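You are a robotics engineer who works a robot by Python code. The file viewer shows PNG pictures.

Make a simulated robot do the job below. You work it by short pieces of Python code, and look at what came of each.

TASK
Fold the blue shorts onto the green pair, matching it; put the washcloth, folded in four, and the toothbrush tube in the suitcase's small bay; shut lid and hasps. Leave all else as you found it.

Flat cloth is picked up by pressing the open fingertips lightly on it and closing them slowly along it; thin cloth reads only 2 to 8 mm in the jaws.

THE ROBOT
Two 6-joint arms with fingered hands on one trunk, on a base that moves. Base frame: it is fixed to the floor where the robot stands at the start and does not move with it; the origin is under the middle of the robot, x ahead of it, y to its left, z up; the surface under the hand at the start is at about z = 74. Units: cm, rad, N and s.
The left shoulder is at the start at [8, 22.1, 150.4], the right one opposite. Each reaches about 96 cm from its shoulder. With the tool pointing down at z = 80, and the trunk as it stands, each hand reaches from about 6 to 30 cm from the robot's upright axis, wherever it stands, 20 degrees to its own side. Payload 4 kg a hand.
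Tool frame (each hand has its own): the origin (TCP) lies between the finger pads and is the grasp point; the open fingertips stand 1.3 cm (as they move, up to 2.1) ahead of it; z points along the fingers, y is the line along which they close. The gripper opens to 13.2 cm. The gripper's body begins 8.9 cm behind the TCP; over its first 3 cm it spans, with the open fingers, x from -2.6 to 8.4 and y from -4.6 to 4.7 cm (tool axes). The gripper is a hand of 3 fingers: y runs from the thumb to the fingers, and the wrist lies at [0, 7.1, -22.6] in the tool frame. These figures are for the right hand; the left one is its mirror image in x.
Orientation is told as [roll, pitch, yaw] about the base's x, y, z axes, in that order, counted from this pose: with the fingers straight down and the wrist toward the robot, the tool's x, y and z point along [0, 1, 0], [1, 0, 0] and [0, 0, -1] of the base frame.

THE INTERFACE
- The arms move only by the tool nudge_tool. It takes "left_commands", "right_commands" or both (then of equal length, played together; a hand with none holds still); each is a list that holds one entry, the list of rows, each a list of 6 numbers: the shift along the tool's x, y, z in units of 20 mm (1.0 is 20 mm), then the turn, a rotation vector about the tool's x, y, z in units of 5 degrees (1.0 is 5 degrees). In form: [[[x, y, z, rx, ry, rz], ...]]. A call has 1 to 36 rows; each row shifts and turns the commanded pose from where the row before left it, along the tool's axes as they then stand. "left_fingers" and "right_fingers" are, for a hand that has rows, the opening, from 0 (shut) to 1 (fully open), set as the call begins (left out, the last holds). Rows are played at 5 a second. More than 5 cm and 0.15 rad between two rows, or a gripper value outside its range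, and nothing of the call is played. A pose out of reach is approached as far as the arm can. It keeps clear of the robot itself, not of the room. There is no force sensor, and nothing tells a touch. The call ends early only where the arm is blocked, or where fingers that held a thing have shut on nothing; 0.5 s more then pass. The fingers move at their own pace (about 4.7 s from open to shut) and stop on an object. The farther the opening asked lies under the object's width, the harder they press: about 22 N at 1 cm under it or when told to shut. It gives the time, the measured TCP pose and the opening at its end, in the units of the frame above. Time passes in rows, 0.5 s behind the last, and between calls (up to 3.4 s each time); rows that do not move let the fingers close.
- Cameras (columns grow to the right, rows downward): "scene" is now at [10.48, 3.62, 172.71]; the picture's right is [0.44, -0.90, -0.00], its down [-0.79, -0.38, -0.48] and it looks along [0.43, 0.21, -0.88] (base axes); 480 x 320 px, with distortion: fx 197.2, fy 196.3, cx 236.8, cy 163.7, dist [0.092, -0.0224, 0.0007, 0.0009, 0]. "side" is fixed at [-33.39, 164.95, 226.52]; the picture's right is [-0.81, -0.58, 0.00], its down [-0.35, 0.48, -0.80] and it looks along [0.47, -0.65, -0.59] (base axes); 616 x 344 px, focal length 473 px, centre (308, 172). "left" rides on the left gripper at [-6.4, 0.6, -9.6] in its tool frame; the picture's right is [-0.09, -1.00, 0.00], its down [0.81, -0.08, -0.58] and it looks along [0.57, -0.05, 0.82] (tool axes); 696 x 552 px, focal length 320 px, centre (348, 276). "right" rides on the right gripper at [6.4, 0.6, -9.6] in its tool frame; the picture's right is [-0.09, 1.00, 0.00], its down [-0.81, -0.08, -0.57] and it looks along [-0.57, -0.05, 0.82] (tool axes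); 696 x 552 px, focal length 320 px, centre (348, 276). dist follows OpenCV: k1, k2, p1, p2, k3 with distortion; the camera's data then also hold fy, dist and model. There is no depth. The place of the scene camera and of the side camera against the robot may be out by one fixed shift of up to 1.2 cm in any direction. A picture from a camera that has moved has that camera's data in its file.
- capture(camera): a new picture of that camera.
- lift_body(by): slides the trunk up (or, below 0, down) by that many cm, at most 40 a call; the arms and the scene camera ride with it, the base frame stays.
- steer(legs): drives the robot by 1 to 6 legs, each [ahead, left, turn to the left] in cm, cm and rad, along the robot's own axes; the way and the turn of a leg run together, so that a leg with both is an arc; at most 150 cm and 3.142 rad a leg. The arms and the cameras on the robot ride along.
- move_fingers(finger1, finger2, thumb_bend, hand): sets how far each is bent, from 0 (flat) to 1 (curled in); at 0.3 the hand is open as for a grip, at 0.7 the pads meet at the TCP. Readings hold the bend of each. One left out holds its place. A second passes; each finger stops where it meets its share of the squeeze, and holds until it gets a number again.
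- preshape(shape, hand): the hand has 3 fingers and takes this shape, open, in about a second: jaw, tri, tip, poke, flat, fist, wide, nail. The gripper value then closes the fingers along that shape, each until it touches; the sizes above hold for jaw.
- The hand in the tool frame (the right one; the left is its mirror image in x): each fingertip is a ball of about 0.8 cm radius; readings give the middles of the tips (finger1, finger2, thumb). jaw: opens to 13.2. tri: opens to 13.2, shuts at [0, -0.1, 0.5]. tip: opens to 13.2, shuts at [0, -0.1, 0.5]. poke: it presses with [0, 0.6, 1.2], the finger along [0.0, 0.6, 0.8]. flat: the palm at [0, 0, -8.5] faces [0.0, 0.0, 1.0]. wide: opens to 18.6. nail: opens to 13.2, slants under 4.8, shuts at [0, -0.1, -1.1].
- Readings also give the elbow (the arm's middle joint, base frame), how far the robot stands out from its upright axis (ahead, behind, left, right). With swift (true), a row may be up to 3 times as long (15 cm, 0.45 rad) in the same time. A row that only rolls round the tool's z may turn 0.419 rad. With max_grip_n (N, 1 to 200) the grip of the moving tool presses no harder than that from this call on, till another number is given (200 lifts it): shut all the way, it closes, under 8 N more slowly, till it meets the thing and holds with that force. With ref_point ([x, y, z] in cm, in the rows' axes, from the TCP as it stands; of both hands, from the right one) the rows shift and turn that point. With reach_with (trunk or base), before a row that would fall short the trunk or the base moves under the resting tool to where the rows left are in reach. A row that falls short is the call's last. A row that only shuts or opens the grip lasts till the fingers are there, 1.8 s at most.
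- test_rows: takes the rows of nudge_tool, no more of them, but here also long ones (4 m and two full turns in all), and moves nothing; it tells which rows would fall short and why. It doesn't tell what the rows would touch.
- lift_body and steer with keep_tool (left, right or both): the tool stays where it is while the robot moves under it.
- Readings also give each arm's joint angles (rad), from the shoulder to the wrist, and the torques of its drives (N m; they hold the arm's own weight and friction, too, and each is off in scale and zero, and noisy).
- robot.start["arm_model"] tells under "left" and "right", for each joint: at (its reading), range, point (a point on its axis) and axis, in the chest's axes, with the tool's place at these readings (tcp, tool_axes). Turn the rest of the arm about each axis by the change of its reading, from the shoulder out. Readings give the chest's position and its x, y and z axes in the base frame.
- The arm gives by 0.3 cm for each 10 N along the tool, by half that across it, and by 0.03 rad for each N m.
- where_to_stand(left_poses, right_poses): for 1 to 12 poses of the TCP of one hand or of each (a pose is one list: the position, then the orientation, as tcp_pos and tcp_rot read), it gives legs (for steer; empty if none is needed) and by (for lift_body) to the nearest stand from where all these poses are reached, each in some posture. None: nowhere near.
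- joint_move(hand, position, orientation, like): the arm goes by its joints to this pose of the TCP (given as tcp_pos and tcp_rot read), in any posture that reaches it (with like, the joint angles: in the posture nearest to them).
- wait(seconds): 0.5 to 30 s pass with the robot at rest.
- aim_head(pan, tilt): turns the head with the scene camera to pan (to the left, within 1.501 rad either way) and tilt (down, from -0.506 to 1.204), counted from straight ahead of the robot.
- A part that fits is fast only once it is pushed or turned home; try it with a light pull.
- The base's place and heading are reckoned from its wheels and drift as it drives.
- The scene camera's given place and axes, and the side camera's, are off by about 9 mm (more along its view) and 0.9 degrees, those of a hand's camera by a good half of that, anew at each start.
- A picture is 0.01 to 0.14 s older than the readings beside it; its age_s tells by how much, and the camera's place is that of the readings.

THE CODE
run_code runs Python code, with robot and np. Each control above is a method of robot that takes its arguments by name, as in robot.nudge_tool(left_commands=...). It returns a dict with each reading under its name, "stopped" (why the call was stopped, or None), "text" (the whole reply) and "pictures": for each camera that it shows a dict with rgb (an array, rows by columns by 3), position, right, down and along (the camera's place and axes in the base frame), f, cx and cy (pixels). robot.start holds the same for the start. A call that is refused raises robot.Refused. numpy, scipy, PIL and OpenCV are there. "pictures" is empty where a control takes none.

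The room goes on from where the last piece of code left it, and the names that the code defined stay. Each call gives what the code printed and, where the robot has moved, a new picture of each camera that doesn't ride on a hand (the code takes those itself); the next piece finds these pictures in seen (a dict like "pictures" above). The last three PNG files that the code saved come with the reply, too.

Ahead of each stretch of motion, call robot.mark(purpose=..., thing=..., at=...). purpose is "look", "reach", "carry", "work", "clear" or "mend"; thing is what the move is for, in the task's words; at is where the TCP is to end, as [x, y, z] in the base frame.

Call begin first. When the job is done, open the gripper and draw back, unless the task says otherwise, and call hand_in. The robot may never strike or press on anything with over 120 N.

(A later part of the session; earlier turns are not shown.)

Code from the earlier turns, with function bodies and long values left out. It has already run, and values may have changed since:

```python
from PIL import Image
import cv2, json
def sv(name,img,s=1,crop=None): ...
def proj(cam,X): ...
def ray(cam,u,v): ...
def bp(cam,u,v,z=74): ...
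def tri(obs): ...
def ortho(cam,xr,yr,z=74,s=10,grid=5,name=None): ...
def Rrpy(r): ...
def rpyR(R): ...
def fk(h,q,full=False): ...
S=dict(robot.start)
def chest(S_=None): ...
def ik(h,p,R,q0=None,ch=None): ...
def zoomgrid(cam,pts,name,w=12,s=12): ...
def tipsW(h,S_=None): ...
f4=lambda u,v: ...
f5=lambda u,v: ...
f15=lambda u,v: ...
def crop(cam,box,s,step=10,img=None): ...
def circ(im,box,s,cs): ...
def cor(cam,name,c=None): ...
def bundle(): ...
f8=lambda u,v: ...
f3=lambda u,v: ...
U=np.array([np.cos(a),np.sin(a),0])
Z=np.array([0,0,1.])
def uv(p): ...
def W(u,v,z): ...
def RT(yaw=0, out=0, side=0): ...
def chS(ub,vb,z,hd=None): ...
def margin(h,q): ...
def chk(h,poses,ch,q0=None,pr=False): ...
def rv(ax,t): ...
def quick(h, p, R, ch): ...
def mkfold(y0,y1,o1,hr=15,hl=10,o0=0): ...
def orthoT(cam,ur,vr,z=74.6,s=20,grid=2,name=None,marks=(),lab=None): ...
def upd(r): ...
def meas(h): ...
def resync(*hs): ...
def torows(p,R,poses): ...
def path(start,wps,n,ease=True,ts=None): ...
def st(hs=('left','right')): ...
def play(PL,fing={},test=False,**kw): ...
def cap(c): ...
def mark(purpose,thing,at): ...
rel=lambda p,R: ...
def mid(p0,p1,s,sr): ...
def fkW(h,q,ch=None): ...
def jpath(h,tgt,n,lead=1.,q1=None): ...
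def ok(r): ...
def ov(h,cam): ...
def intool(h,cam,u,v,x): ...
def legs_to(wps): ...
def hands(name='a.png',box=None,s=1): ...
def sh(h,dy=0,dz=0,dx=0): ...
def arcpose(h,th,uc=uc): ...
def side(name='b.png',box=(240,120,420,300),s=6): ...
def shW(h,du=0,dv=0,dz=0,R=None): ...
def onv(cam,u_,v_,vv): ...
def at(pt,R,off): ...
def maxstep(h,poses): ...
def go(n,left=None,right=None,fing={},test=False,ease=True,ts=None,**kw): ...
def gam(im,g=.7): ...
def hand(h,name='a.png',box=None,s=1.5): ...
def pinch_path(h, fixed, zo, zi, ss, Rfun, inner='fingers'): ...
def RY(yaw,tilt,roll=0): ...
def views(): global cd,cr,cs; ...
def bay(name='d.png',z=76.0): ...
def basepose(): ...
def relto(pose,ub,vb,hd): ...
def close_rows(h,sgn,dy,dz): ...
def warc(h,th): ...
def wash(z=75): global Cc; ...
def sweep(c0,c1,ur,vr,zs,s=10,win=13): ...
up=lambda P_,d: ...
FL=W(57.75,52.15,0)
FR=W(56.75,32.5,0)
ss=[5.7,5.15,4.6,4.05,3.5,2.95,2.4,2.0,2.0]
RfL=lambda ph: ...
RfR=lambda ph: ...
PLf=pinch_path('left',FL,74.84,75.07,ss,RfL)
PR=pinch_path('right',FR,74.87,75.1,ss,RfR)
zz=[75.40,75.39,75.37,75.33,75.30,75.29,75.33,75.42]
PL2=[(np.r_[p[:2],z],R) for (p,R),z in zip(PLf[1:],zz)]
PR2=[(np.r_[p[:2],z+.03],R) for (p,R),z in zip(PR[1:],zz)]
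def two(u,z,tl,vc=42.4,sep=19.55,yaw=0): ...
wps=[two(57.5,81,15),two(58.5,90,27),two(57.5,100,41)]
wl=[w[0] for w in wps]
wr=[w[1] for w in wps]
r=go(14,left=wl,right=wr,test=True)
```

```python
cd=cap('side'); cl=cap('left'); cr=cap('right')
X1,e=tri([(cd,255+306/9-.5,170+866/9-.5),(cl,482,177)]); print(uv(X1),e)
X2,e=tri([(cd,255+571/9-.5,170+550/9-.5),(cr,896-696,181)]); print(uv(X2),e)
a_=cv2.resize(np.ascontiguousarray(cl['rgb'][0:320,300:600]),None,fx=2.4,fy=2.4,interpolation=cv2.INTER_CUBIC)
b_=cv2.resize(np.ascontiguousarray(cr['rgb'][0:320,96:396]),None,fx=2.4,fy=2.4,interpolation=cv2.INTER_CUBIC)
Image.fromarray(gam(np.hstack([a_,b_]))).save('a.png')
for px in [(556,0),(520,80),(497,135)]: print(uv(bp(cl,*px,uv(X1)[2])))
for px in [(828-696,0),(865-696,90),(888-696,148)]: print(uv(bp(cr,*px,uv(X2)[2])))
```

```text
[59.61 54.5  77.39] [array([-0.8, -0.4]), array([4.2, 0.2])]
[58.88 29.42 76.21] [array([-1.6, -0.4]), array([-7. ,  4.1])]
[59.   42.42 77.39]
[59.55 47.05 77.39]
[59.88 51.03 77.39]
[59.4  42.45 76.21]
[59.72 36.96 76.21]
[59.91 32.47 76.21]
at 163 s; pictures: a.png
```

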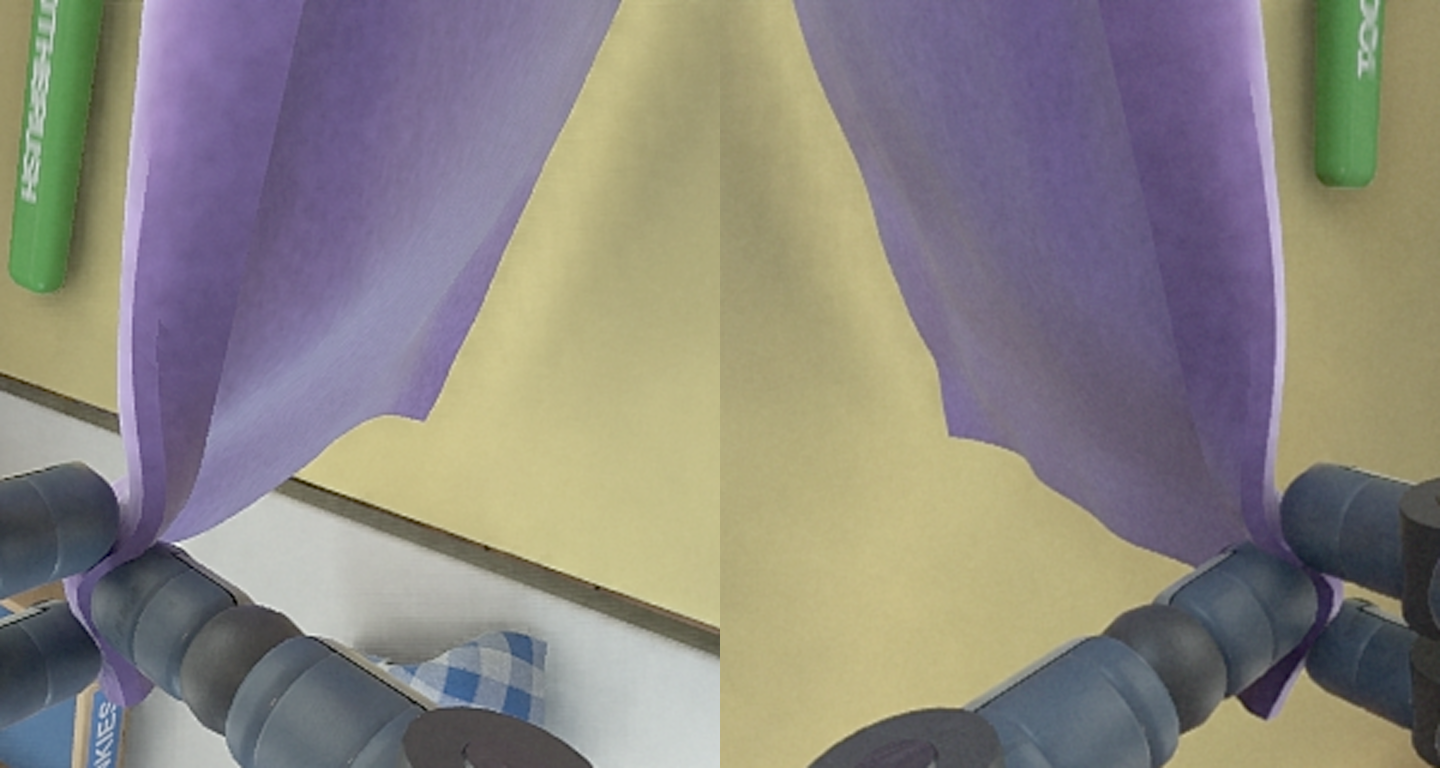

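```python
wps=[two(57.9,97.3,38),two(61,94.7,35),two(66,90.3,29),two(70.6,86.3,24)]
wl=[w[0] for w in wps]; wr=[w[1] for w in wps]
r=go(15,left=wl,right=wr,test=True)
if ok(r):
    mark('work','washcloth',wr[-1][0]); go(15,left=wl,right=wr)
    Cc=hands(); side('b.png',(255,190,355,290),10)
    a_=orthoT(Cc['left'],(54,78),(42,60),z=74.5,s=32,grid=1,marks=uv(tipsW('left'))); b_=orthoT(Cc['right'],(54,78),(25,43),z=74.5,s=32,grid=1,marks=uv(tipsW('right')))
    Image.fromarray(gam(np.hstack([a_,b_]))).save('c.png')
```

```text
every row is in reach
left fingertips at the last pose, as now bent (base frame): [[63.8, 60.1, 86.0], [63.5, 62.4, 86.0], [62.4, 61.1, 85.7]]
right fingertips at the last pose, as now bent (base frame): [[65.9, 43.1, 86.0], [66.3, 40.7, 86.0], [64.9, 41.8, 85.7]]
left uvz [70.56 52.17 86.38] cmd err [-0.04 -0.01  0.08] rot err [ 0.16  0.01 -0.01] w 0.0 q [0.009, 0.072, 0.0, 1.515, -0.094, -1.847, -0.333] 
   tips [[71.24, 50.99, 86.04], [71.28, 53.35, 86.01], [69.86, 52.11, 85.65]] tq [-0.13, 8.47, -1.0, 8.1, -0.09, -0.14, 0.07]
right uvz [70.48 32.7  86.35] cmd err [-0.12  0.08  0.05] rot err [ 0.13 -0.16 -0.15] w 0.0 q [-0.646, 0.145, 0.0, 1.424, 0.227, -1.721, 0.976] 
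   tips [[71.1, 33.91, 85.96], [71.21, 31.52, 85.96], [69.88, 32.68, 85.69]] tq [0.83, 13.19, -0.19, 6.15, -0.08, -0.09, -0.15]
base [25.54, 19.33, 0.448] chest z 150.38 t 166.6 stopped None
at 167 s; pictures: scene, side, a.png, b.png, c.png
```

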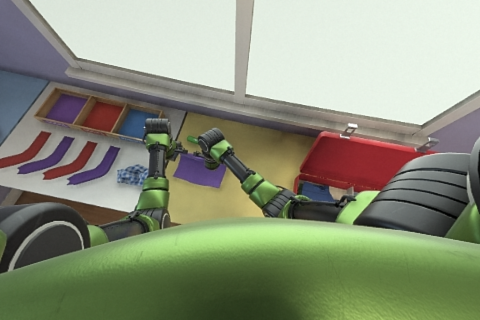

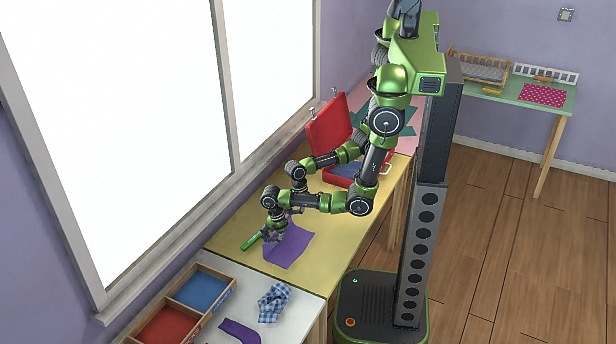

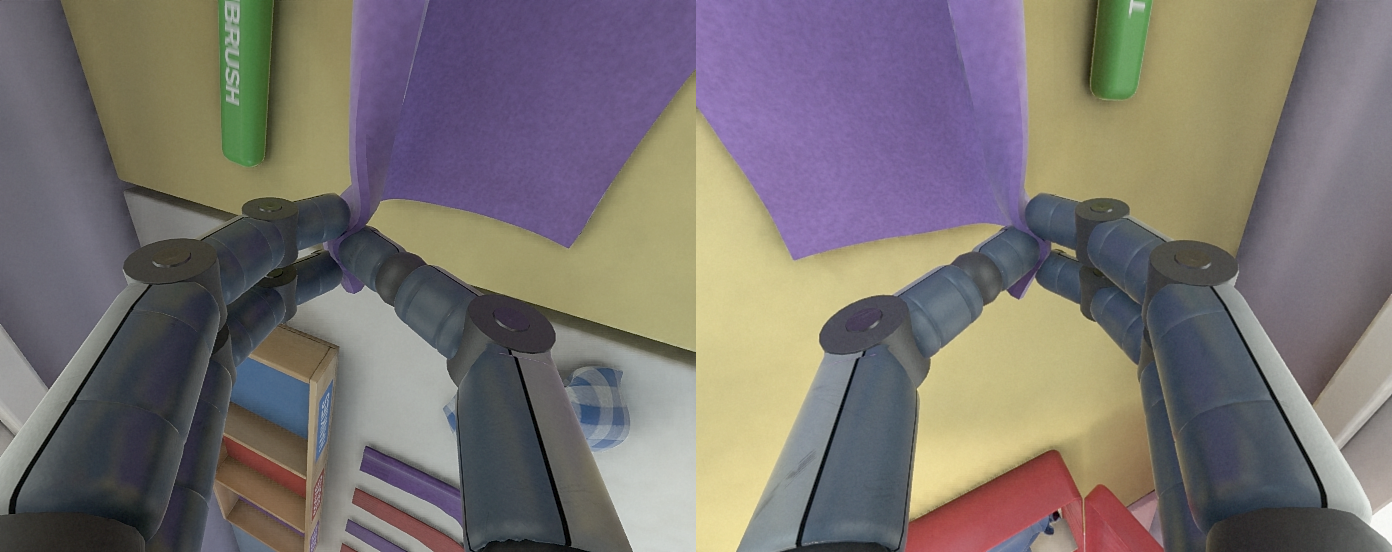

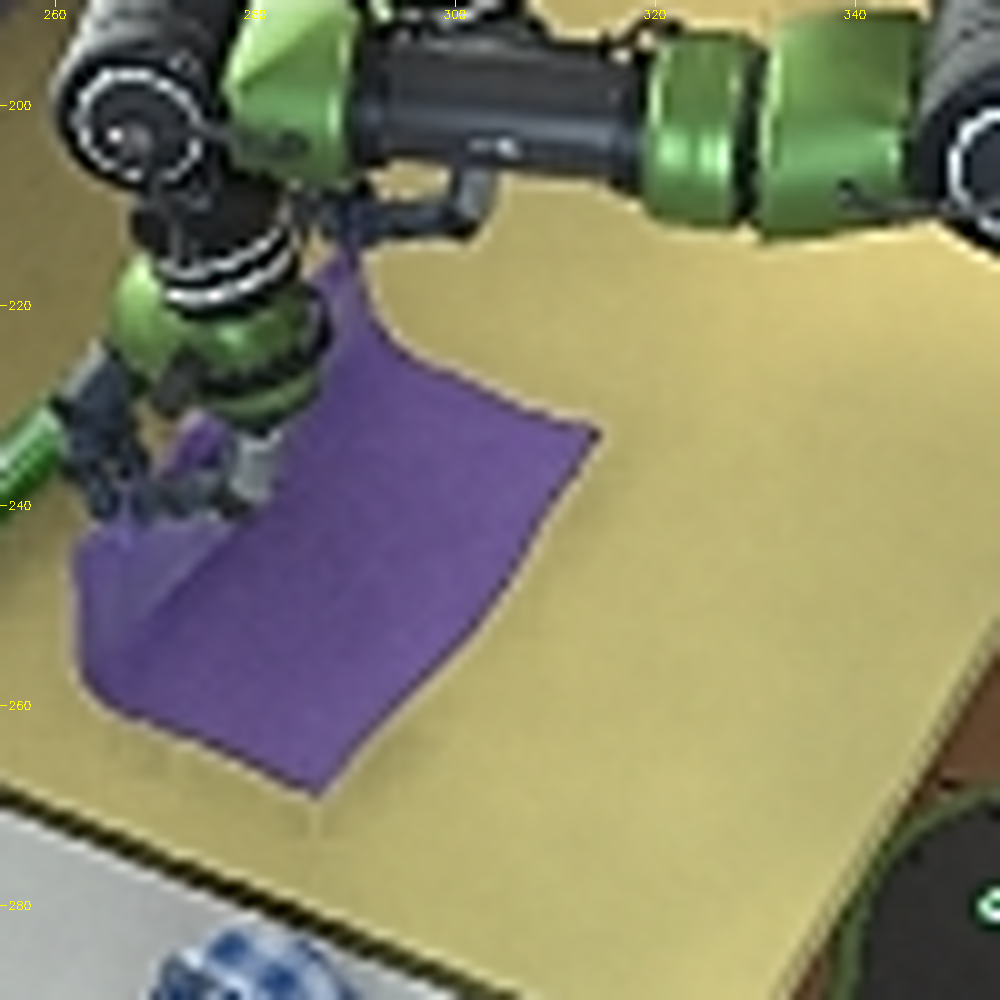

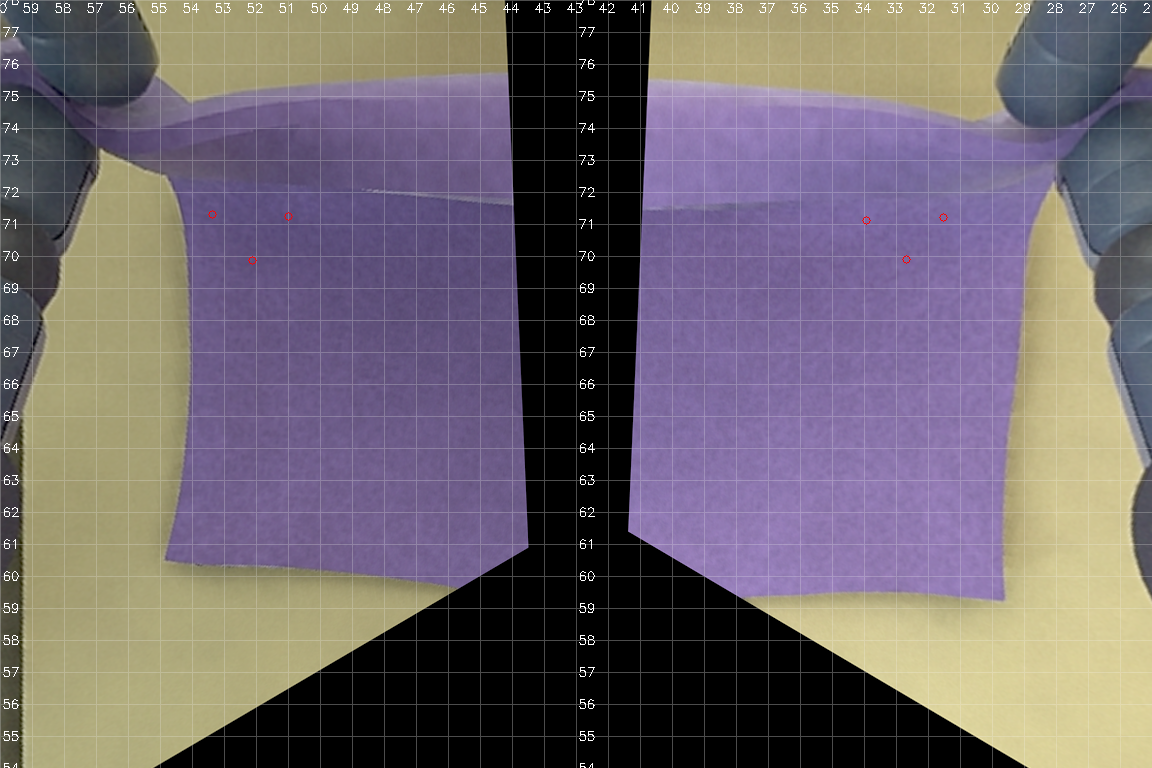

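```python
def two2(u,z,tl,vc=42.2,sep=19.6,yaw=-2.6):
    d=np.sin(np.radians(-yaw))*sep/2
    return (W(u+d,vc+sep/2,z),RY(yaw,tl)),(W(u-d,vc-sep/2,z),RY(yaw,tl))
wps=[two2(68.3,84.2,20,42.3,19.55,-1),two2(65.0,80.3,13,42.25,19.55,-2.2),two2(63.3,77.7,9)]
wl=[w[0] for w in wps]; wr=[w[1] for w in wps]
r=go(11,left=wl,right=wr,test=True)
def look2(ur=(54,78),z=74.8):
    global Cc
    Cc=hands(); side('b.png',(255,200,355,290),10)
    a_=orthoT(Cc['left'],ur,(42,60),z=z,s=32,grid=1,marks=uv(tipsW('left'))); b_=orthoT(Cc['right'],ur,(25,43),z=z,s=32,grid=1,marks=uv(tipsW('right')))
    Image.fromarray(gam(np.hstack([a_,b_]))).save('c.png')
if ok(r):
    mark('work','washcloth',wr[-1][0]); go(11,left=wl,right=wr); look2(z=74.5)
```

```text
every row is in reach
left fingertips at the last pose, as now bent (base frame): [[56.9, 58.9, 77.3], [56.7, 61.3, 77.3], [55.4, 60.0, 77.2]]
right fingertips at the last pose, as now bent (base frame): [[58.2, 41.8, 77.2], [58.5, 39.4, 77.3], [57.1, 40.5, 77.2]]
left uvz [63.7  51.98 77.73] cmd err [-0.05 -0.02  0.03] rot err [ 0.19 -0.21  0.26] w 0.0 q [0.007, 0.108, 0.0, 1.208, -0.19, -1.819, -0.358] 
   tips [[64.24, 50.74, 77.38], [64.35, 53.14, 77.18], [62.84, 51.96, 77.21]] tq [-1.29, 8.8, -0.45, 7.25, -0.23, -0.35, 0.08]
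right uvz [62.8  32.49 77.78] cmd err [-0.06  0.09  0.08] rot err [ 0.1   0.13 -0.21] w 0.0 q [-0.667, 0.178, 0.0, 1.119, 0.459, -1.593, 0.967] 
   tips [[63.36, 33.67, 77.24], [63.32, 31.23, 77.36], [62.04, 32.51, 77.3]] tq [0.98, 12.65, 0.48, 5.29, 0.35, -0.2, -0.2]
base [25.54, 19.33, 0.448] chest z 150.38 t 169.3 stopped None
at 169 s; pictures: scene, side, a.png, b.png, c.png
```

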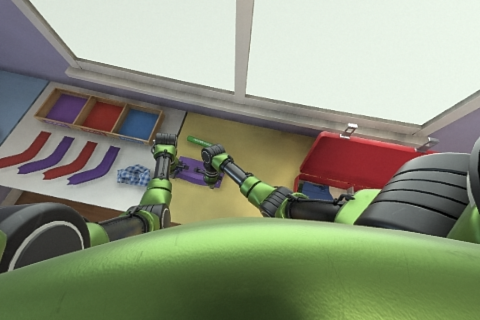

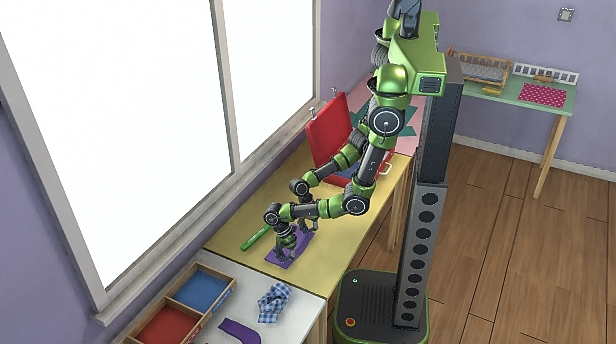

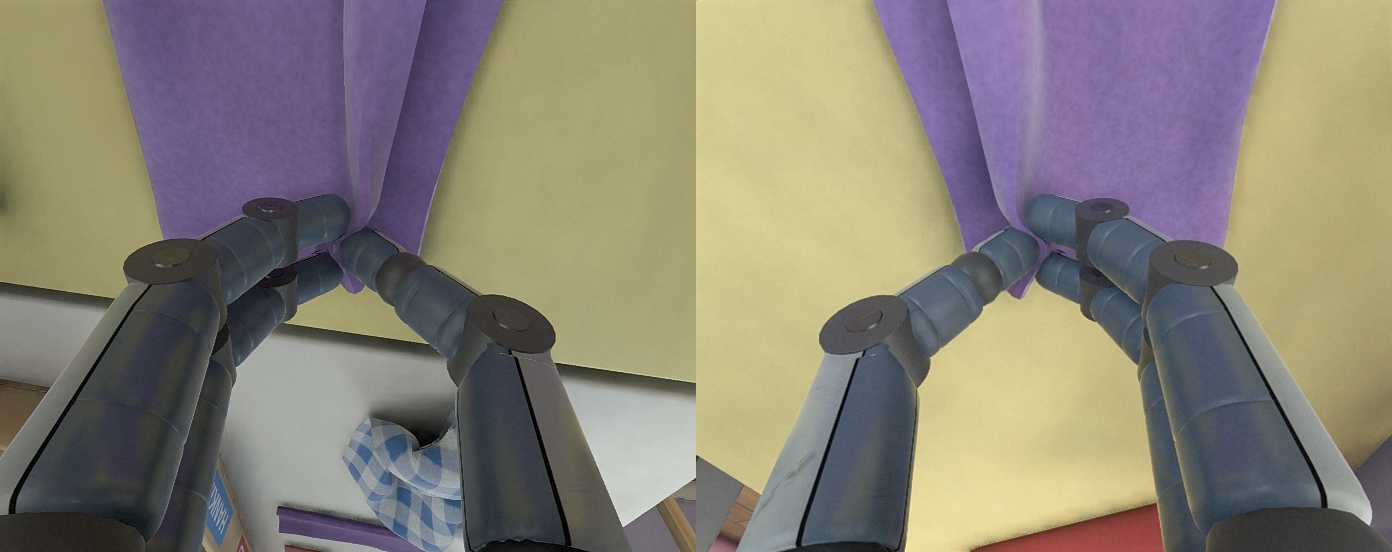

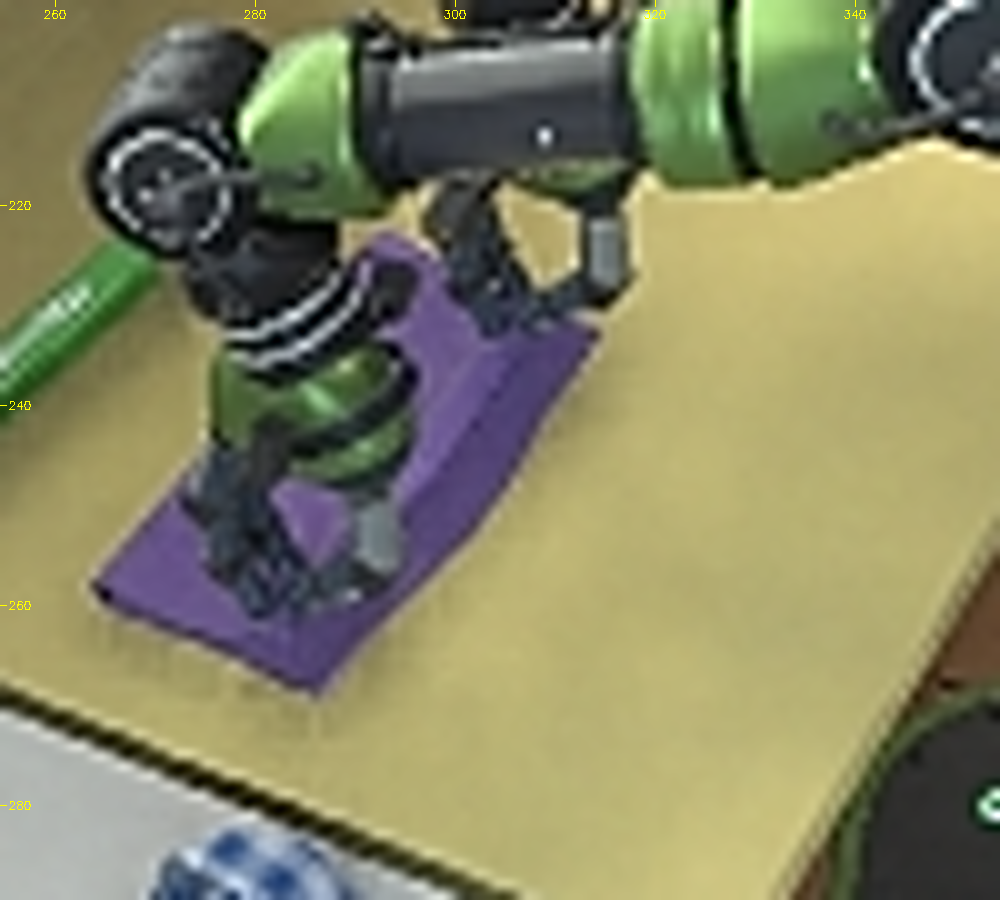

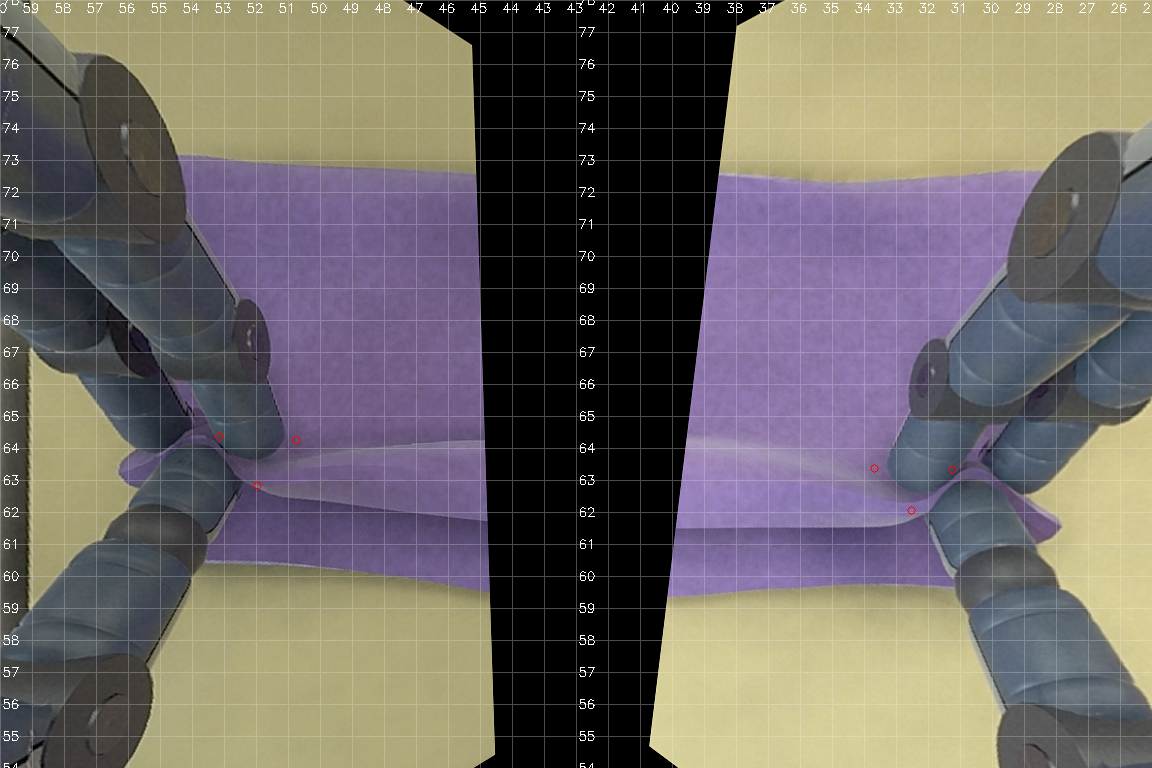

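```python
FL=W(63.95,51.95,0); FR=W(63.25,32.35,0)
def rel(F,ss,zf,tl):
    return [at(F+Z*z_,RY(-2.3,t_),[0,s/2-.2*(s<1.7),.55]) for s,z_,t_ in zip(ss,zf,tl)]
ss=[1.55,2.1,2.65,3.2,3.75,4.3,4.85,5.2]
zf=[75.58,75.55,75.52,75.52,75.52,75.52,75.55,75.6]; tl=[6,4.5,3,2,1,1,1,1]
PLf=rel(FL,ss,zf,tl); PR=rel(FR,ss,zf,tl)
print([uv(p).round(2).tolist() for p,R in PLf])
go(3,left=[PLf[0]],right=[PR[0]])
PL2=PLf[1:]+[up(PLf[-1],.6),up(PLf[-1],1.8)]; PR2=PR[1:]+[up(PR[-1],.6),up(PR[-1],1.8)]
r=play({'left':PL2,'right':PR2},test=True)
if ok(r):
    mark('clear','washcloth',PR2[-1][0]); play({'left':PL2,'right':PR2},fing={'left':3.6,'right':3.6}); look2()
```

```text
[[63.32, 51.98, 76.07], [62.86, 51.99, 76.02], [62.6, 52.0, 76.0], [62.33, 52.01, 76.01], [62.07, 52.03, 76.04], [61.79, 52.04, 76.03], [61.52, 52.05, 76.06], [61.34, 52.05, 76.1]]
left uvz [63.35 51.91 76.29] cmd err [ 0.03 -0.06  0.22] rot err [-0.1  -0.2  -0.14] w 0.0 q [0.0, 0.157, 0.0, 1.093, -0.199, -1.806, -0.346] 
   tips [[63.77, 50.73, 75.89], [63.97, 53.06, 75.71], [62.46, 51.89, 75.81]] tq [-0.41, 7.85, 0.0, 5.95, -0.24, -0.15, 0.02]
right uvz [62.54 32.4  76.21] cmd err [-0.09  0.03  0.14] rot err [ 0.18 -0.06 -0.17] w 0.0 q [-0.648, 0.218, 0.0, 1.007, 0.49, -1.569, 0.913] 
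   tips [[63.06, 33.59, 75.65], [63.04, 31.15, 75.76], [61.76, 32.42, 75.77]] tq [0.77, 13.42, -0.74, 5.27, 0.23, -0.33, -0.06]
base [25.54, 19.33, 0.448] chest z 150.39 t 170.5 stopped None
every row is in reach
left fingertips at the last pose, as now bent (base frame): [[54.3, 58.6, 77.5], [54.2, 61.0, 77.4], [52.9, 59.7, 77.6]]
right fingertips at the last pose, as now bent (base frame): [[55.9, 41.6, 77.4], [56.2, 39.2, 77.5], [54.8, 40.3, 77.5]]
left uvz [61.27 52.03 77.99] cmd err [-0.07 -0.03  0.09] rot err [ 0.1   0.21 -0.13] w 3.73 q [-0.002, 0.14, 0.0, 1.152, -0.237, -1.936, -0.361] 
   tips [[63.9, 50.71, 77.58], [63.9, 53.15, 77.58], [58.57, 52.27, 77.56]] tq [-0.33, 8.76, -0.38, 8.1, -0.13, -0.53, -0.02]
right uvz [60.54 32.55 77.91] cmd err [-0.11  0.1   0.01] rot err [-0.11 -0.04 -0.07] w 3.7 q [-0.649, 0.202, 0.0, 1.07, 0.56, -1.663, 0.942] 
   tips [[63.25, 33.64, 77.51], [63.04, 31.25, 77.47], [57.88, 32.67, 77.46]] tq [0.9, 13.33, -0.3, 5.73, 0.39, -0.29, -0.14]
base [25.54, 19.33, 0.448] chest z 150.38 t 173.5 stopped None
at 174 s; pictures: scene, side, a.png, b.png, c.png
```

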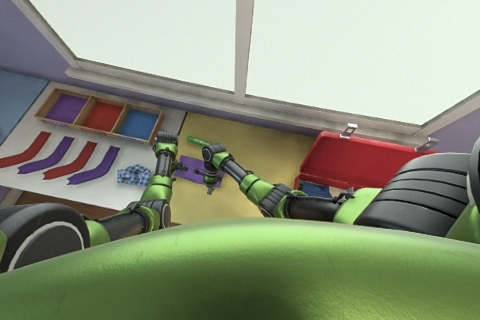

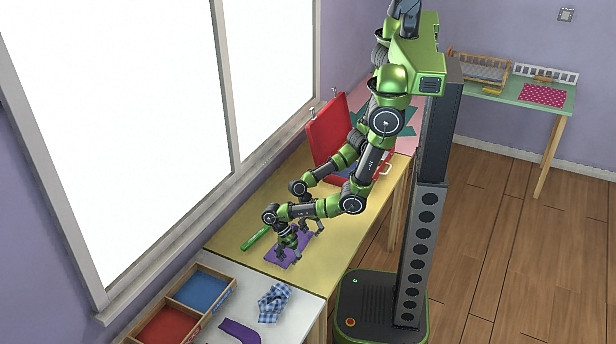

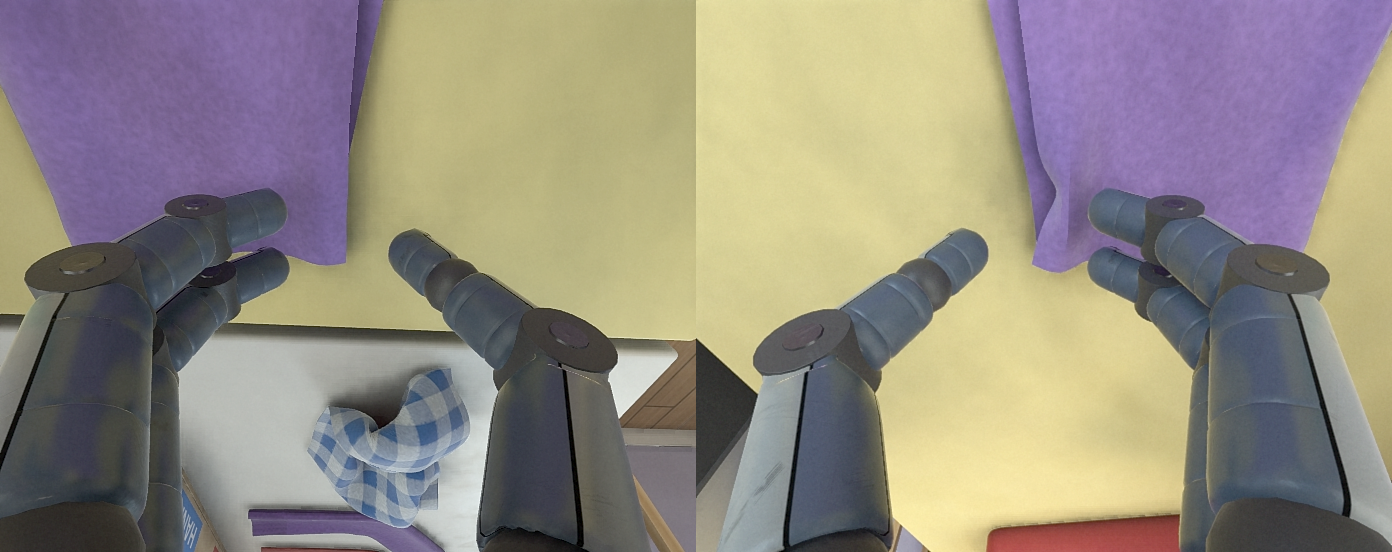

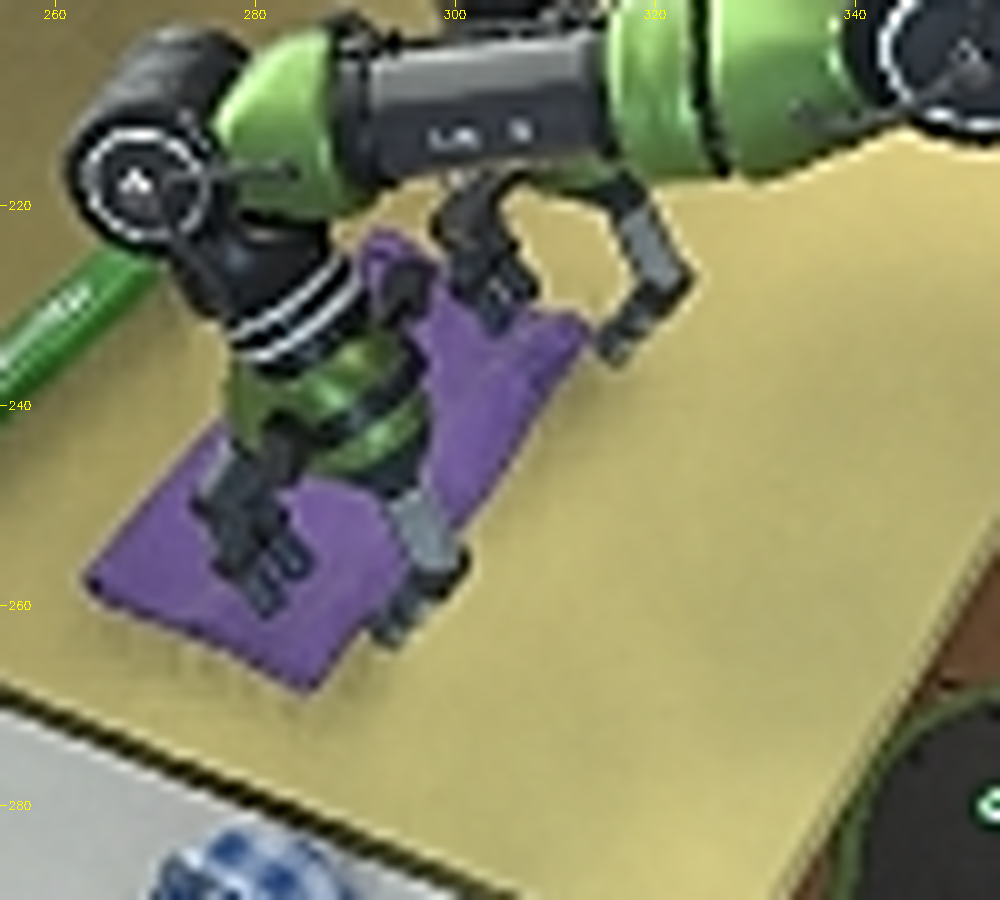

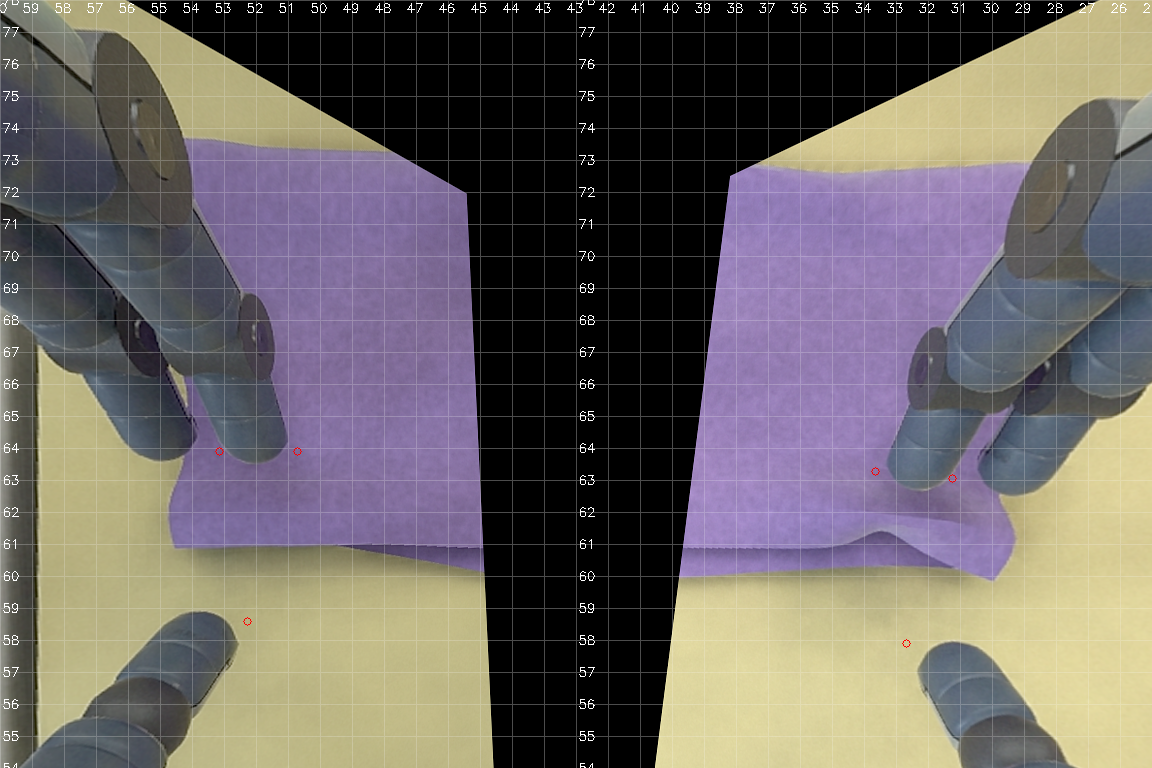

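```python
cs=cap('scene'); cd=cap('side')
m=np.mean([cap('scene')['rgb'].astype(float) for i in range(6)],0).astype(np.uint8); cs['rgb']=m
m=np.mean([cap('side')['rgb'].astype(float) for i in range(6)],0).astype(np.uint8); cd['rgb']=m
a_=orthoT(cs,(56,90),(26,60),z=75.5,s=20); b_=orthoT(cd,(56,90),(26,60),z=75.5,s=20)
Image.fromarray(np.hstack([a_,b_])).save('a.png')
print(robot.start['arm_model']['left']['range'])
T=W(82.3,44.6,75.8)
wl=[(W(64,53.5,82),RY(18,12)),(W(71,53,84),RY(70,8)),(W(78,48.5,83),RY(125,2)),(W(82.2,44.8,80.5),RY(168,0)),(T,RY(168,0))]
chk('left',wl,chest(),pr=True)
r=go(24,left=wl,test=True)
```

```text
[[-1.8675, 1.8675], [-1.15192, 2.16421], [0.0, 0.0], [0.03491, 2.56563], [-2.86234, 2.86234], [-2.00713, 2.00713], [-3.00197, 3.00197]]
left [64.  53.5 82. ] [ 0.07  0.08  0.    1.37 -0.04 -1.94 -0.08] err 0.00 elbow [ 35.09  41.54 113.34] wrist [ 66.12  54.19 105.53]
left [71. 53. 84.] [ 0.07  0.26  0.    1.19  0.42 -1.82  0.86] err 0.00 elbow [ 41.29  44.04 115.22] wrist [ 72.33  56.63 107.31]
left [78.  48.5 83. ] [-0.    0.31  0.    1.08  0.67 -1.24  1.69] err 0.00 elbow [ 43.08  43.57 115.83] wrist [ 74.41  53.65 105.78]
left [82.2 44.8 80.5] [-0.16  0.31  0.    0.99  0.38 -0.67  2.55] err 0.00 elbow [ 43.75  41.33 115.89] wrist [ 75.29  46.28 103.05]
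left [82.3 44.6 75.8] [-0.16  0.41  0.    0.67  0.52 -0.48  2.39] err 0.00 elbow [ 47.22  41.78 117.64] wrist [75.39 46.08 98.35]
every row is in reach
left fingertips at the last pose, as now bent (base frame): [[73.1, 56.6, 75.4], [72.9, 54.2, 75.4], [78.2, 55.0, 75.5]]
at 174 s; pictures: scene, side, a.png
```

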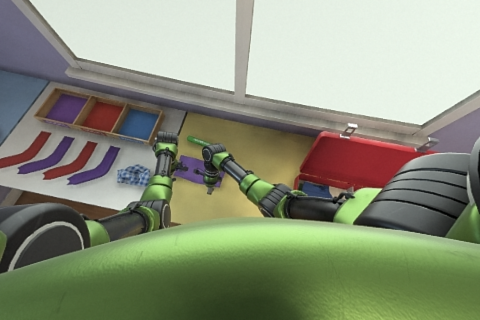

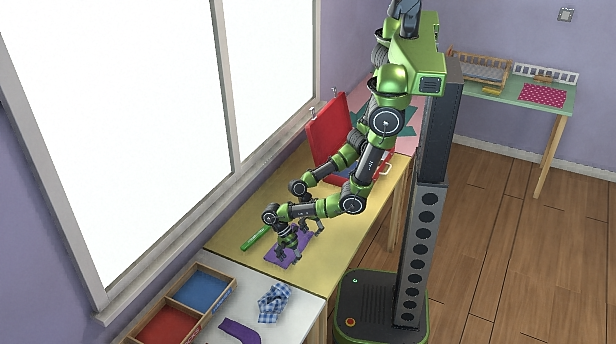

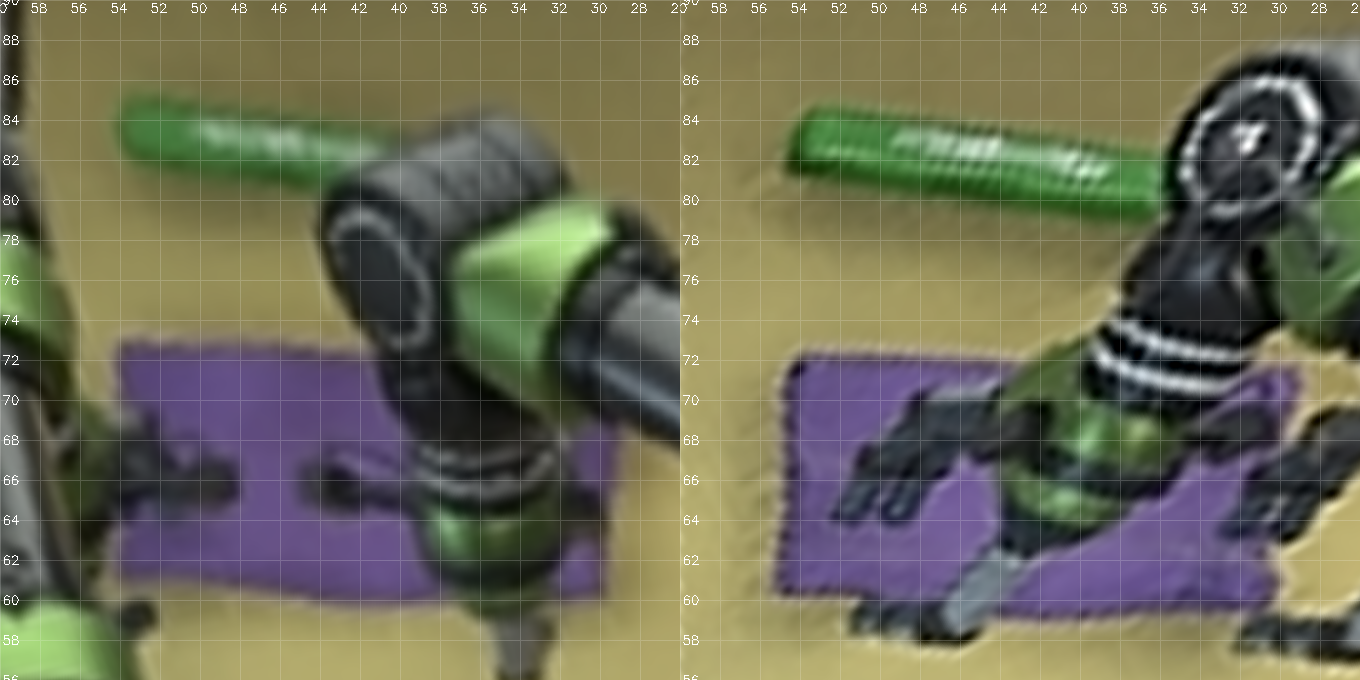

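```python
wl=[(W(64,53.5,82),RY(18,12)),(W(71,53,83.5),RY(70,8)),(W(78,48.5,82.5),RY(125,2)),(W(82.3,44.6,79.5),RY(171,0))]
wr=[(W(61.8,32.5,80),RY(-18,4)),(W(64,33,81),RY(-55,2)),(W(66,34.5,80.5),RY(-90,0))]
r=go(24,left=wl,right=wr,test=True)
if ok(r):
    mark('reach','toothbrush tube',W(82.3,44.6,75.8)); go(24,left=wl,right=wr,fing={'left':5.6,'right':4.4})
    Cc=hands()
    a_=orthoT(Cc['left'],(74,90),(32,58),z=75.6,s=26,grid=1,marks=uv(tipsW('left'))); b_=orthoT(Cc['right'],(56,76),(26,58),z=74.9,s=26,grid=1,marks=uv(tipsW('right')))
    Image.fromarray(gam(a_)).save('b.png'); Image.fromarray(gam(b_)).save('c.png')
```

```text
every row is in reach
left fingertips at the last pose, as now bent (base frame): [[73.0, 56.5, 79.1], [72.9, 54.1, 79.1], [78.3, 55.2, 79.2]]
right fingertips at the last pose, as now bent (base frame): [[62.2, 40.6, 80.1], [59.8, 40.3, 80.1], [60.3, 45.7, 80.2]]
left uvz [82.29 44.58 79.62] cmd err [-0.01 -0.02  0.12] rot err [0.   0.17 0.01] w 5.59 q [-0.175, 0.309, 0.0, 0.97, 0.319, -0.628, 2.649] 
   tips [[78.9, 46.3, 79.14], [78.48, 43.93, 79.11], [85.95, 44.05, 79.18]] tq [-0.08, 11.26, -1.13, 8.68, 0.02, 0.55, 0.1]
right uvz [65.85 34.59 80.55] cmd err [-0.15  0.09  0.05] rot err [-0.17 -0.02  0.08] w 4.43 q [-0.607, 0.038, 0.0, 1.353, 0.529, -0.878, 2.255] 
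   tips [[67.03, 31.57, 80.06], [64.64, 31.6, 80.12], [65.85, 37.68, 80.13]] tq [-0.1, 10.87, 0.23, 7.58, 0.15, 0.38, -0.11]
base [25.54, 19.33, 0.448] chest z 150.38 t 180.8 stopped None
at 181 s; pictures: scene, side, a.png, b.png, c.png
```

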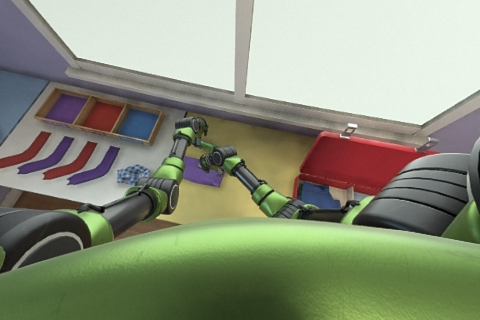

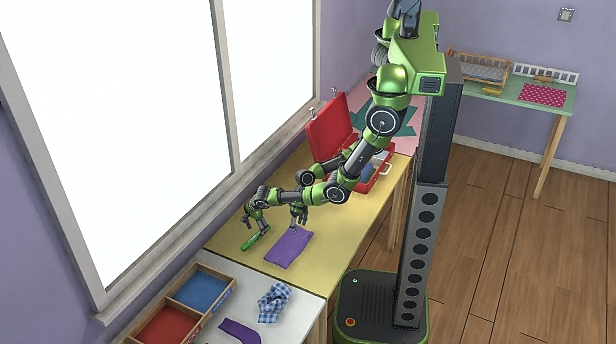

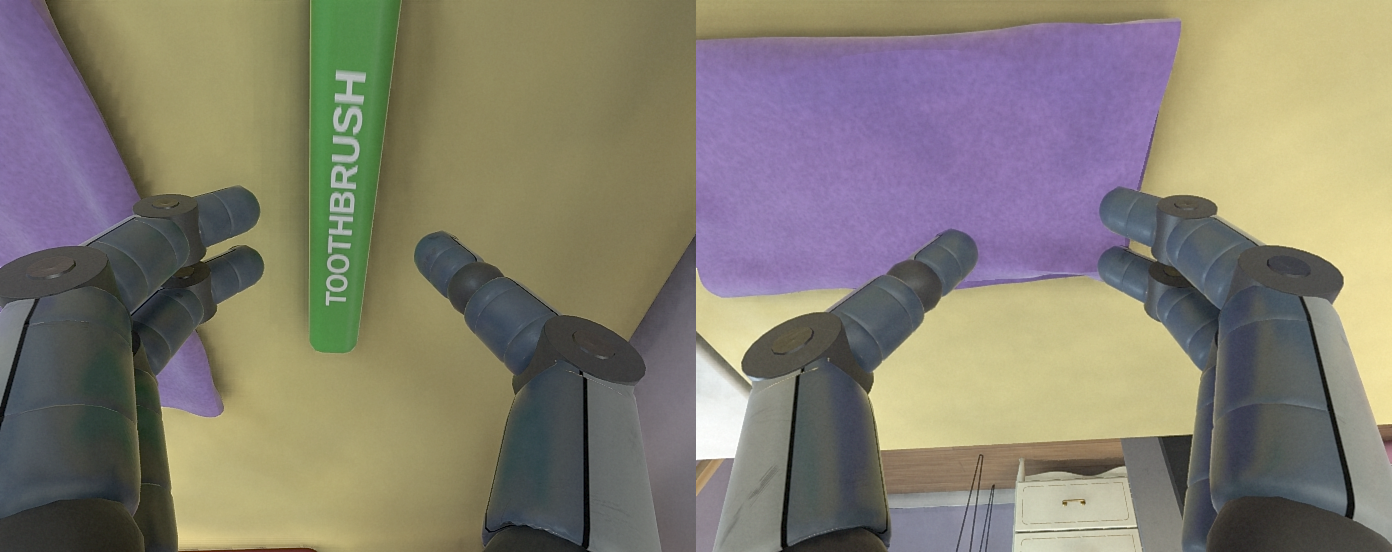

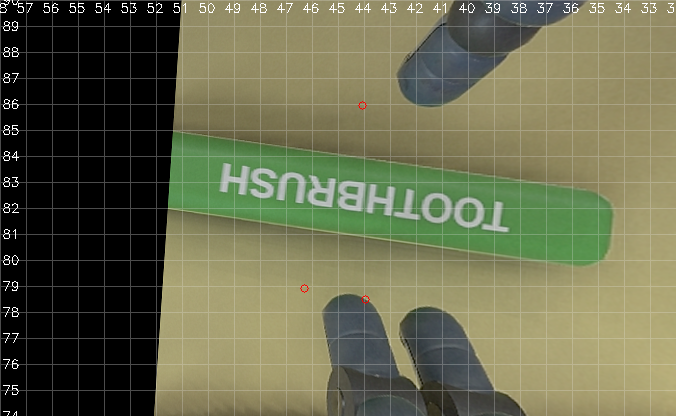

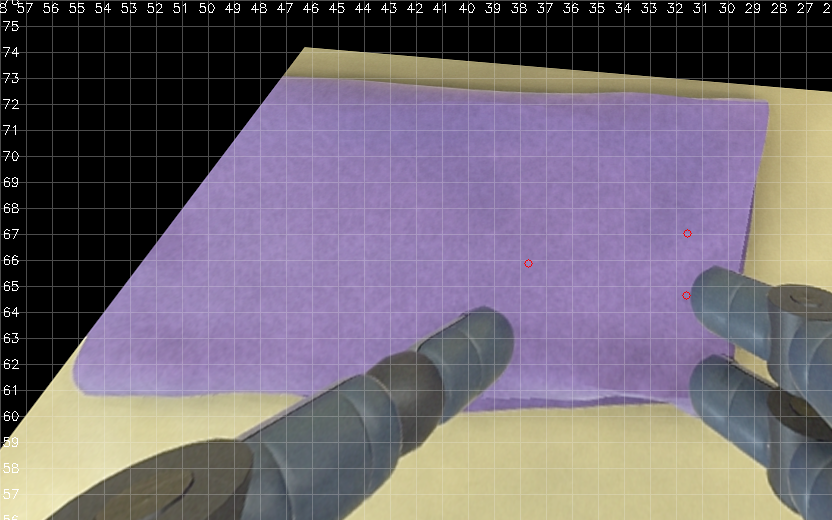

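```python
G=(W(82.5,44.4,75.7),RY(172,0))
go(5,left=[G])
play({'left':[G]*7},fing={'left':1.9})
cl=hand('left','a.png',s=1.3); print(S['left_fingertips'])
```

```text
left uvz [82.51 44.43 75.79] cmd err [0.01 0.03 0.09] rot err [ 0.11 -0.12 -0.02] w 5.59 q [-0.18, 0.393, 0.0, 0.714, 0.401, -0.454, 2.566] 
   tips [[79.09, 46.09, 75.3], [78.7, 43.72, 75.26], [86.17, 43.96, 75.37]] tq [-0.86, 12.7, -0.03, 7.88, 0.25, 0.59, 0.08]
base [25.54, 19.33, 0.448] chest z 150.38 t 182.1 stopped None
left uvz [82.5  44.43 75.78] cmd err [-0.    0.03  0.08] rot err [ 0.11 -0.12 -0.02] w 2.86 q [-0.18, 0.393, 0.0, 0.714, 0.401, -0.454, 2.566] 
   tips [[80.6, 45.89, 75.29], [80.2, 43.54, 75.27], [84.47, 44.09, 75.54]] tq [-0.72, 12.11, -0.27, 7.94, 0.15, 0.6, -0.05]
base [25.54, 19.33, 0.448] chest z 150.38 t 184.2 stopped None
[[-1.18, 2.08, 0.49], [1.2, 2.15, 0.5], [0.06, -2.0, 0.24]]
at 184 s; pictures: scene, side, a.png
```

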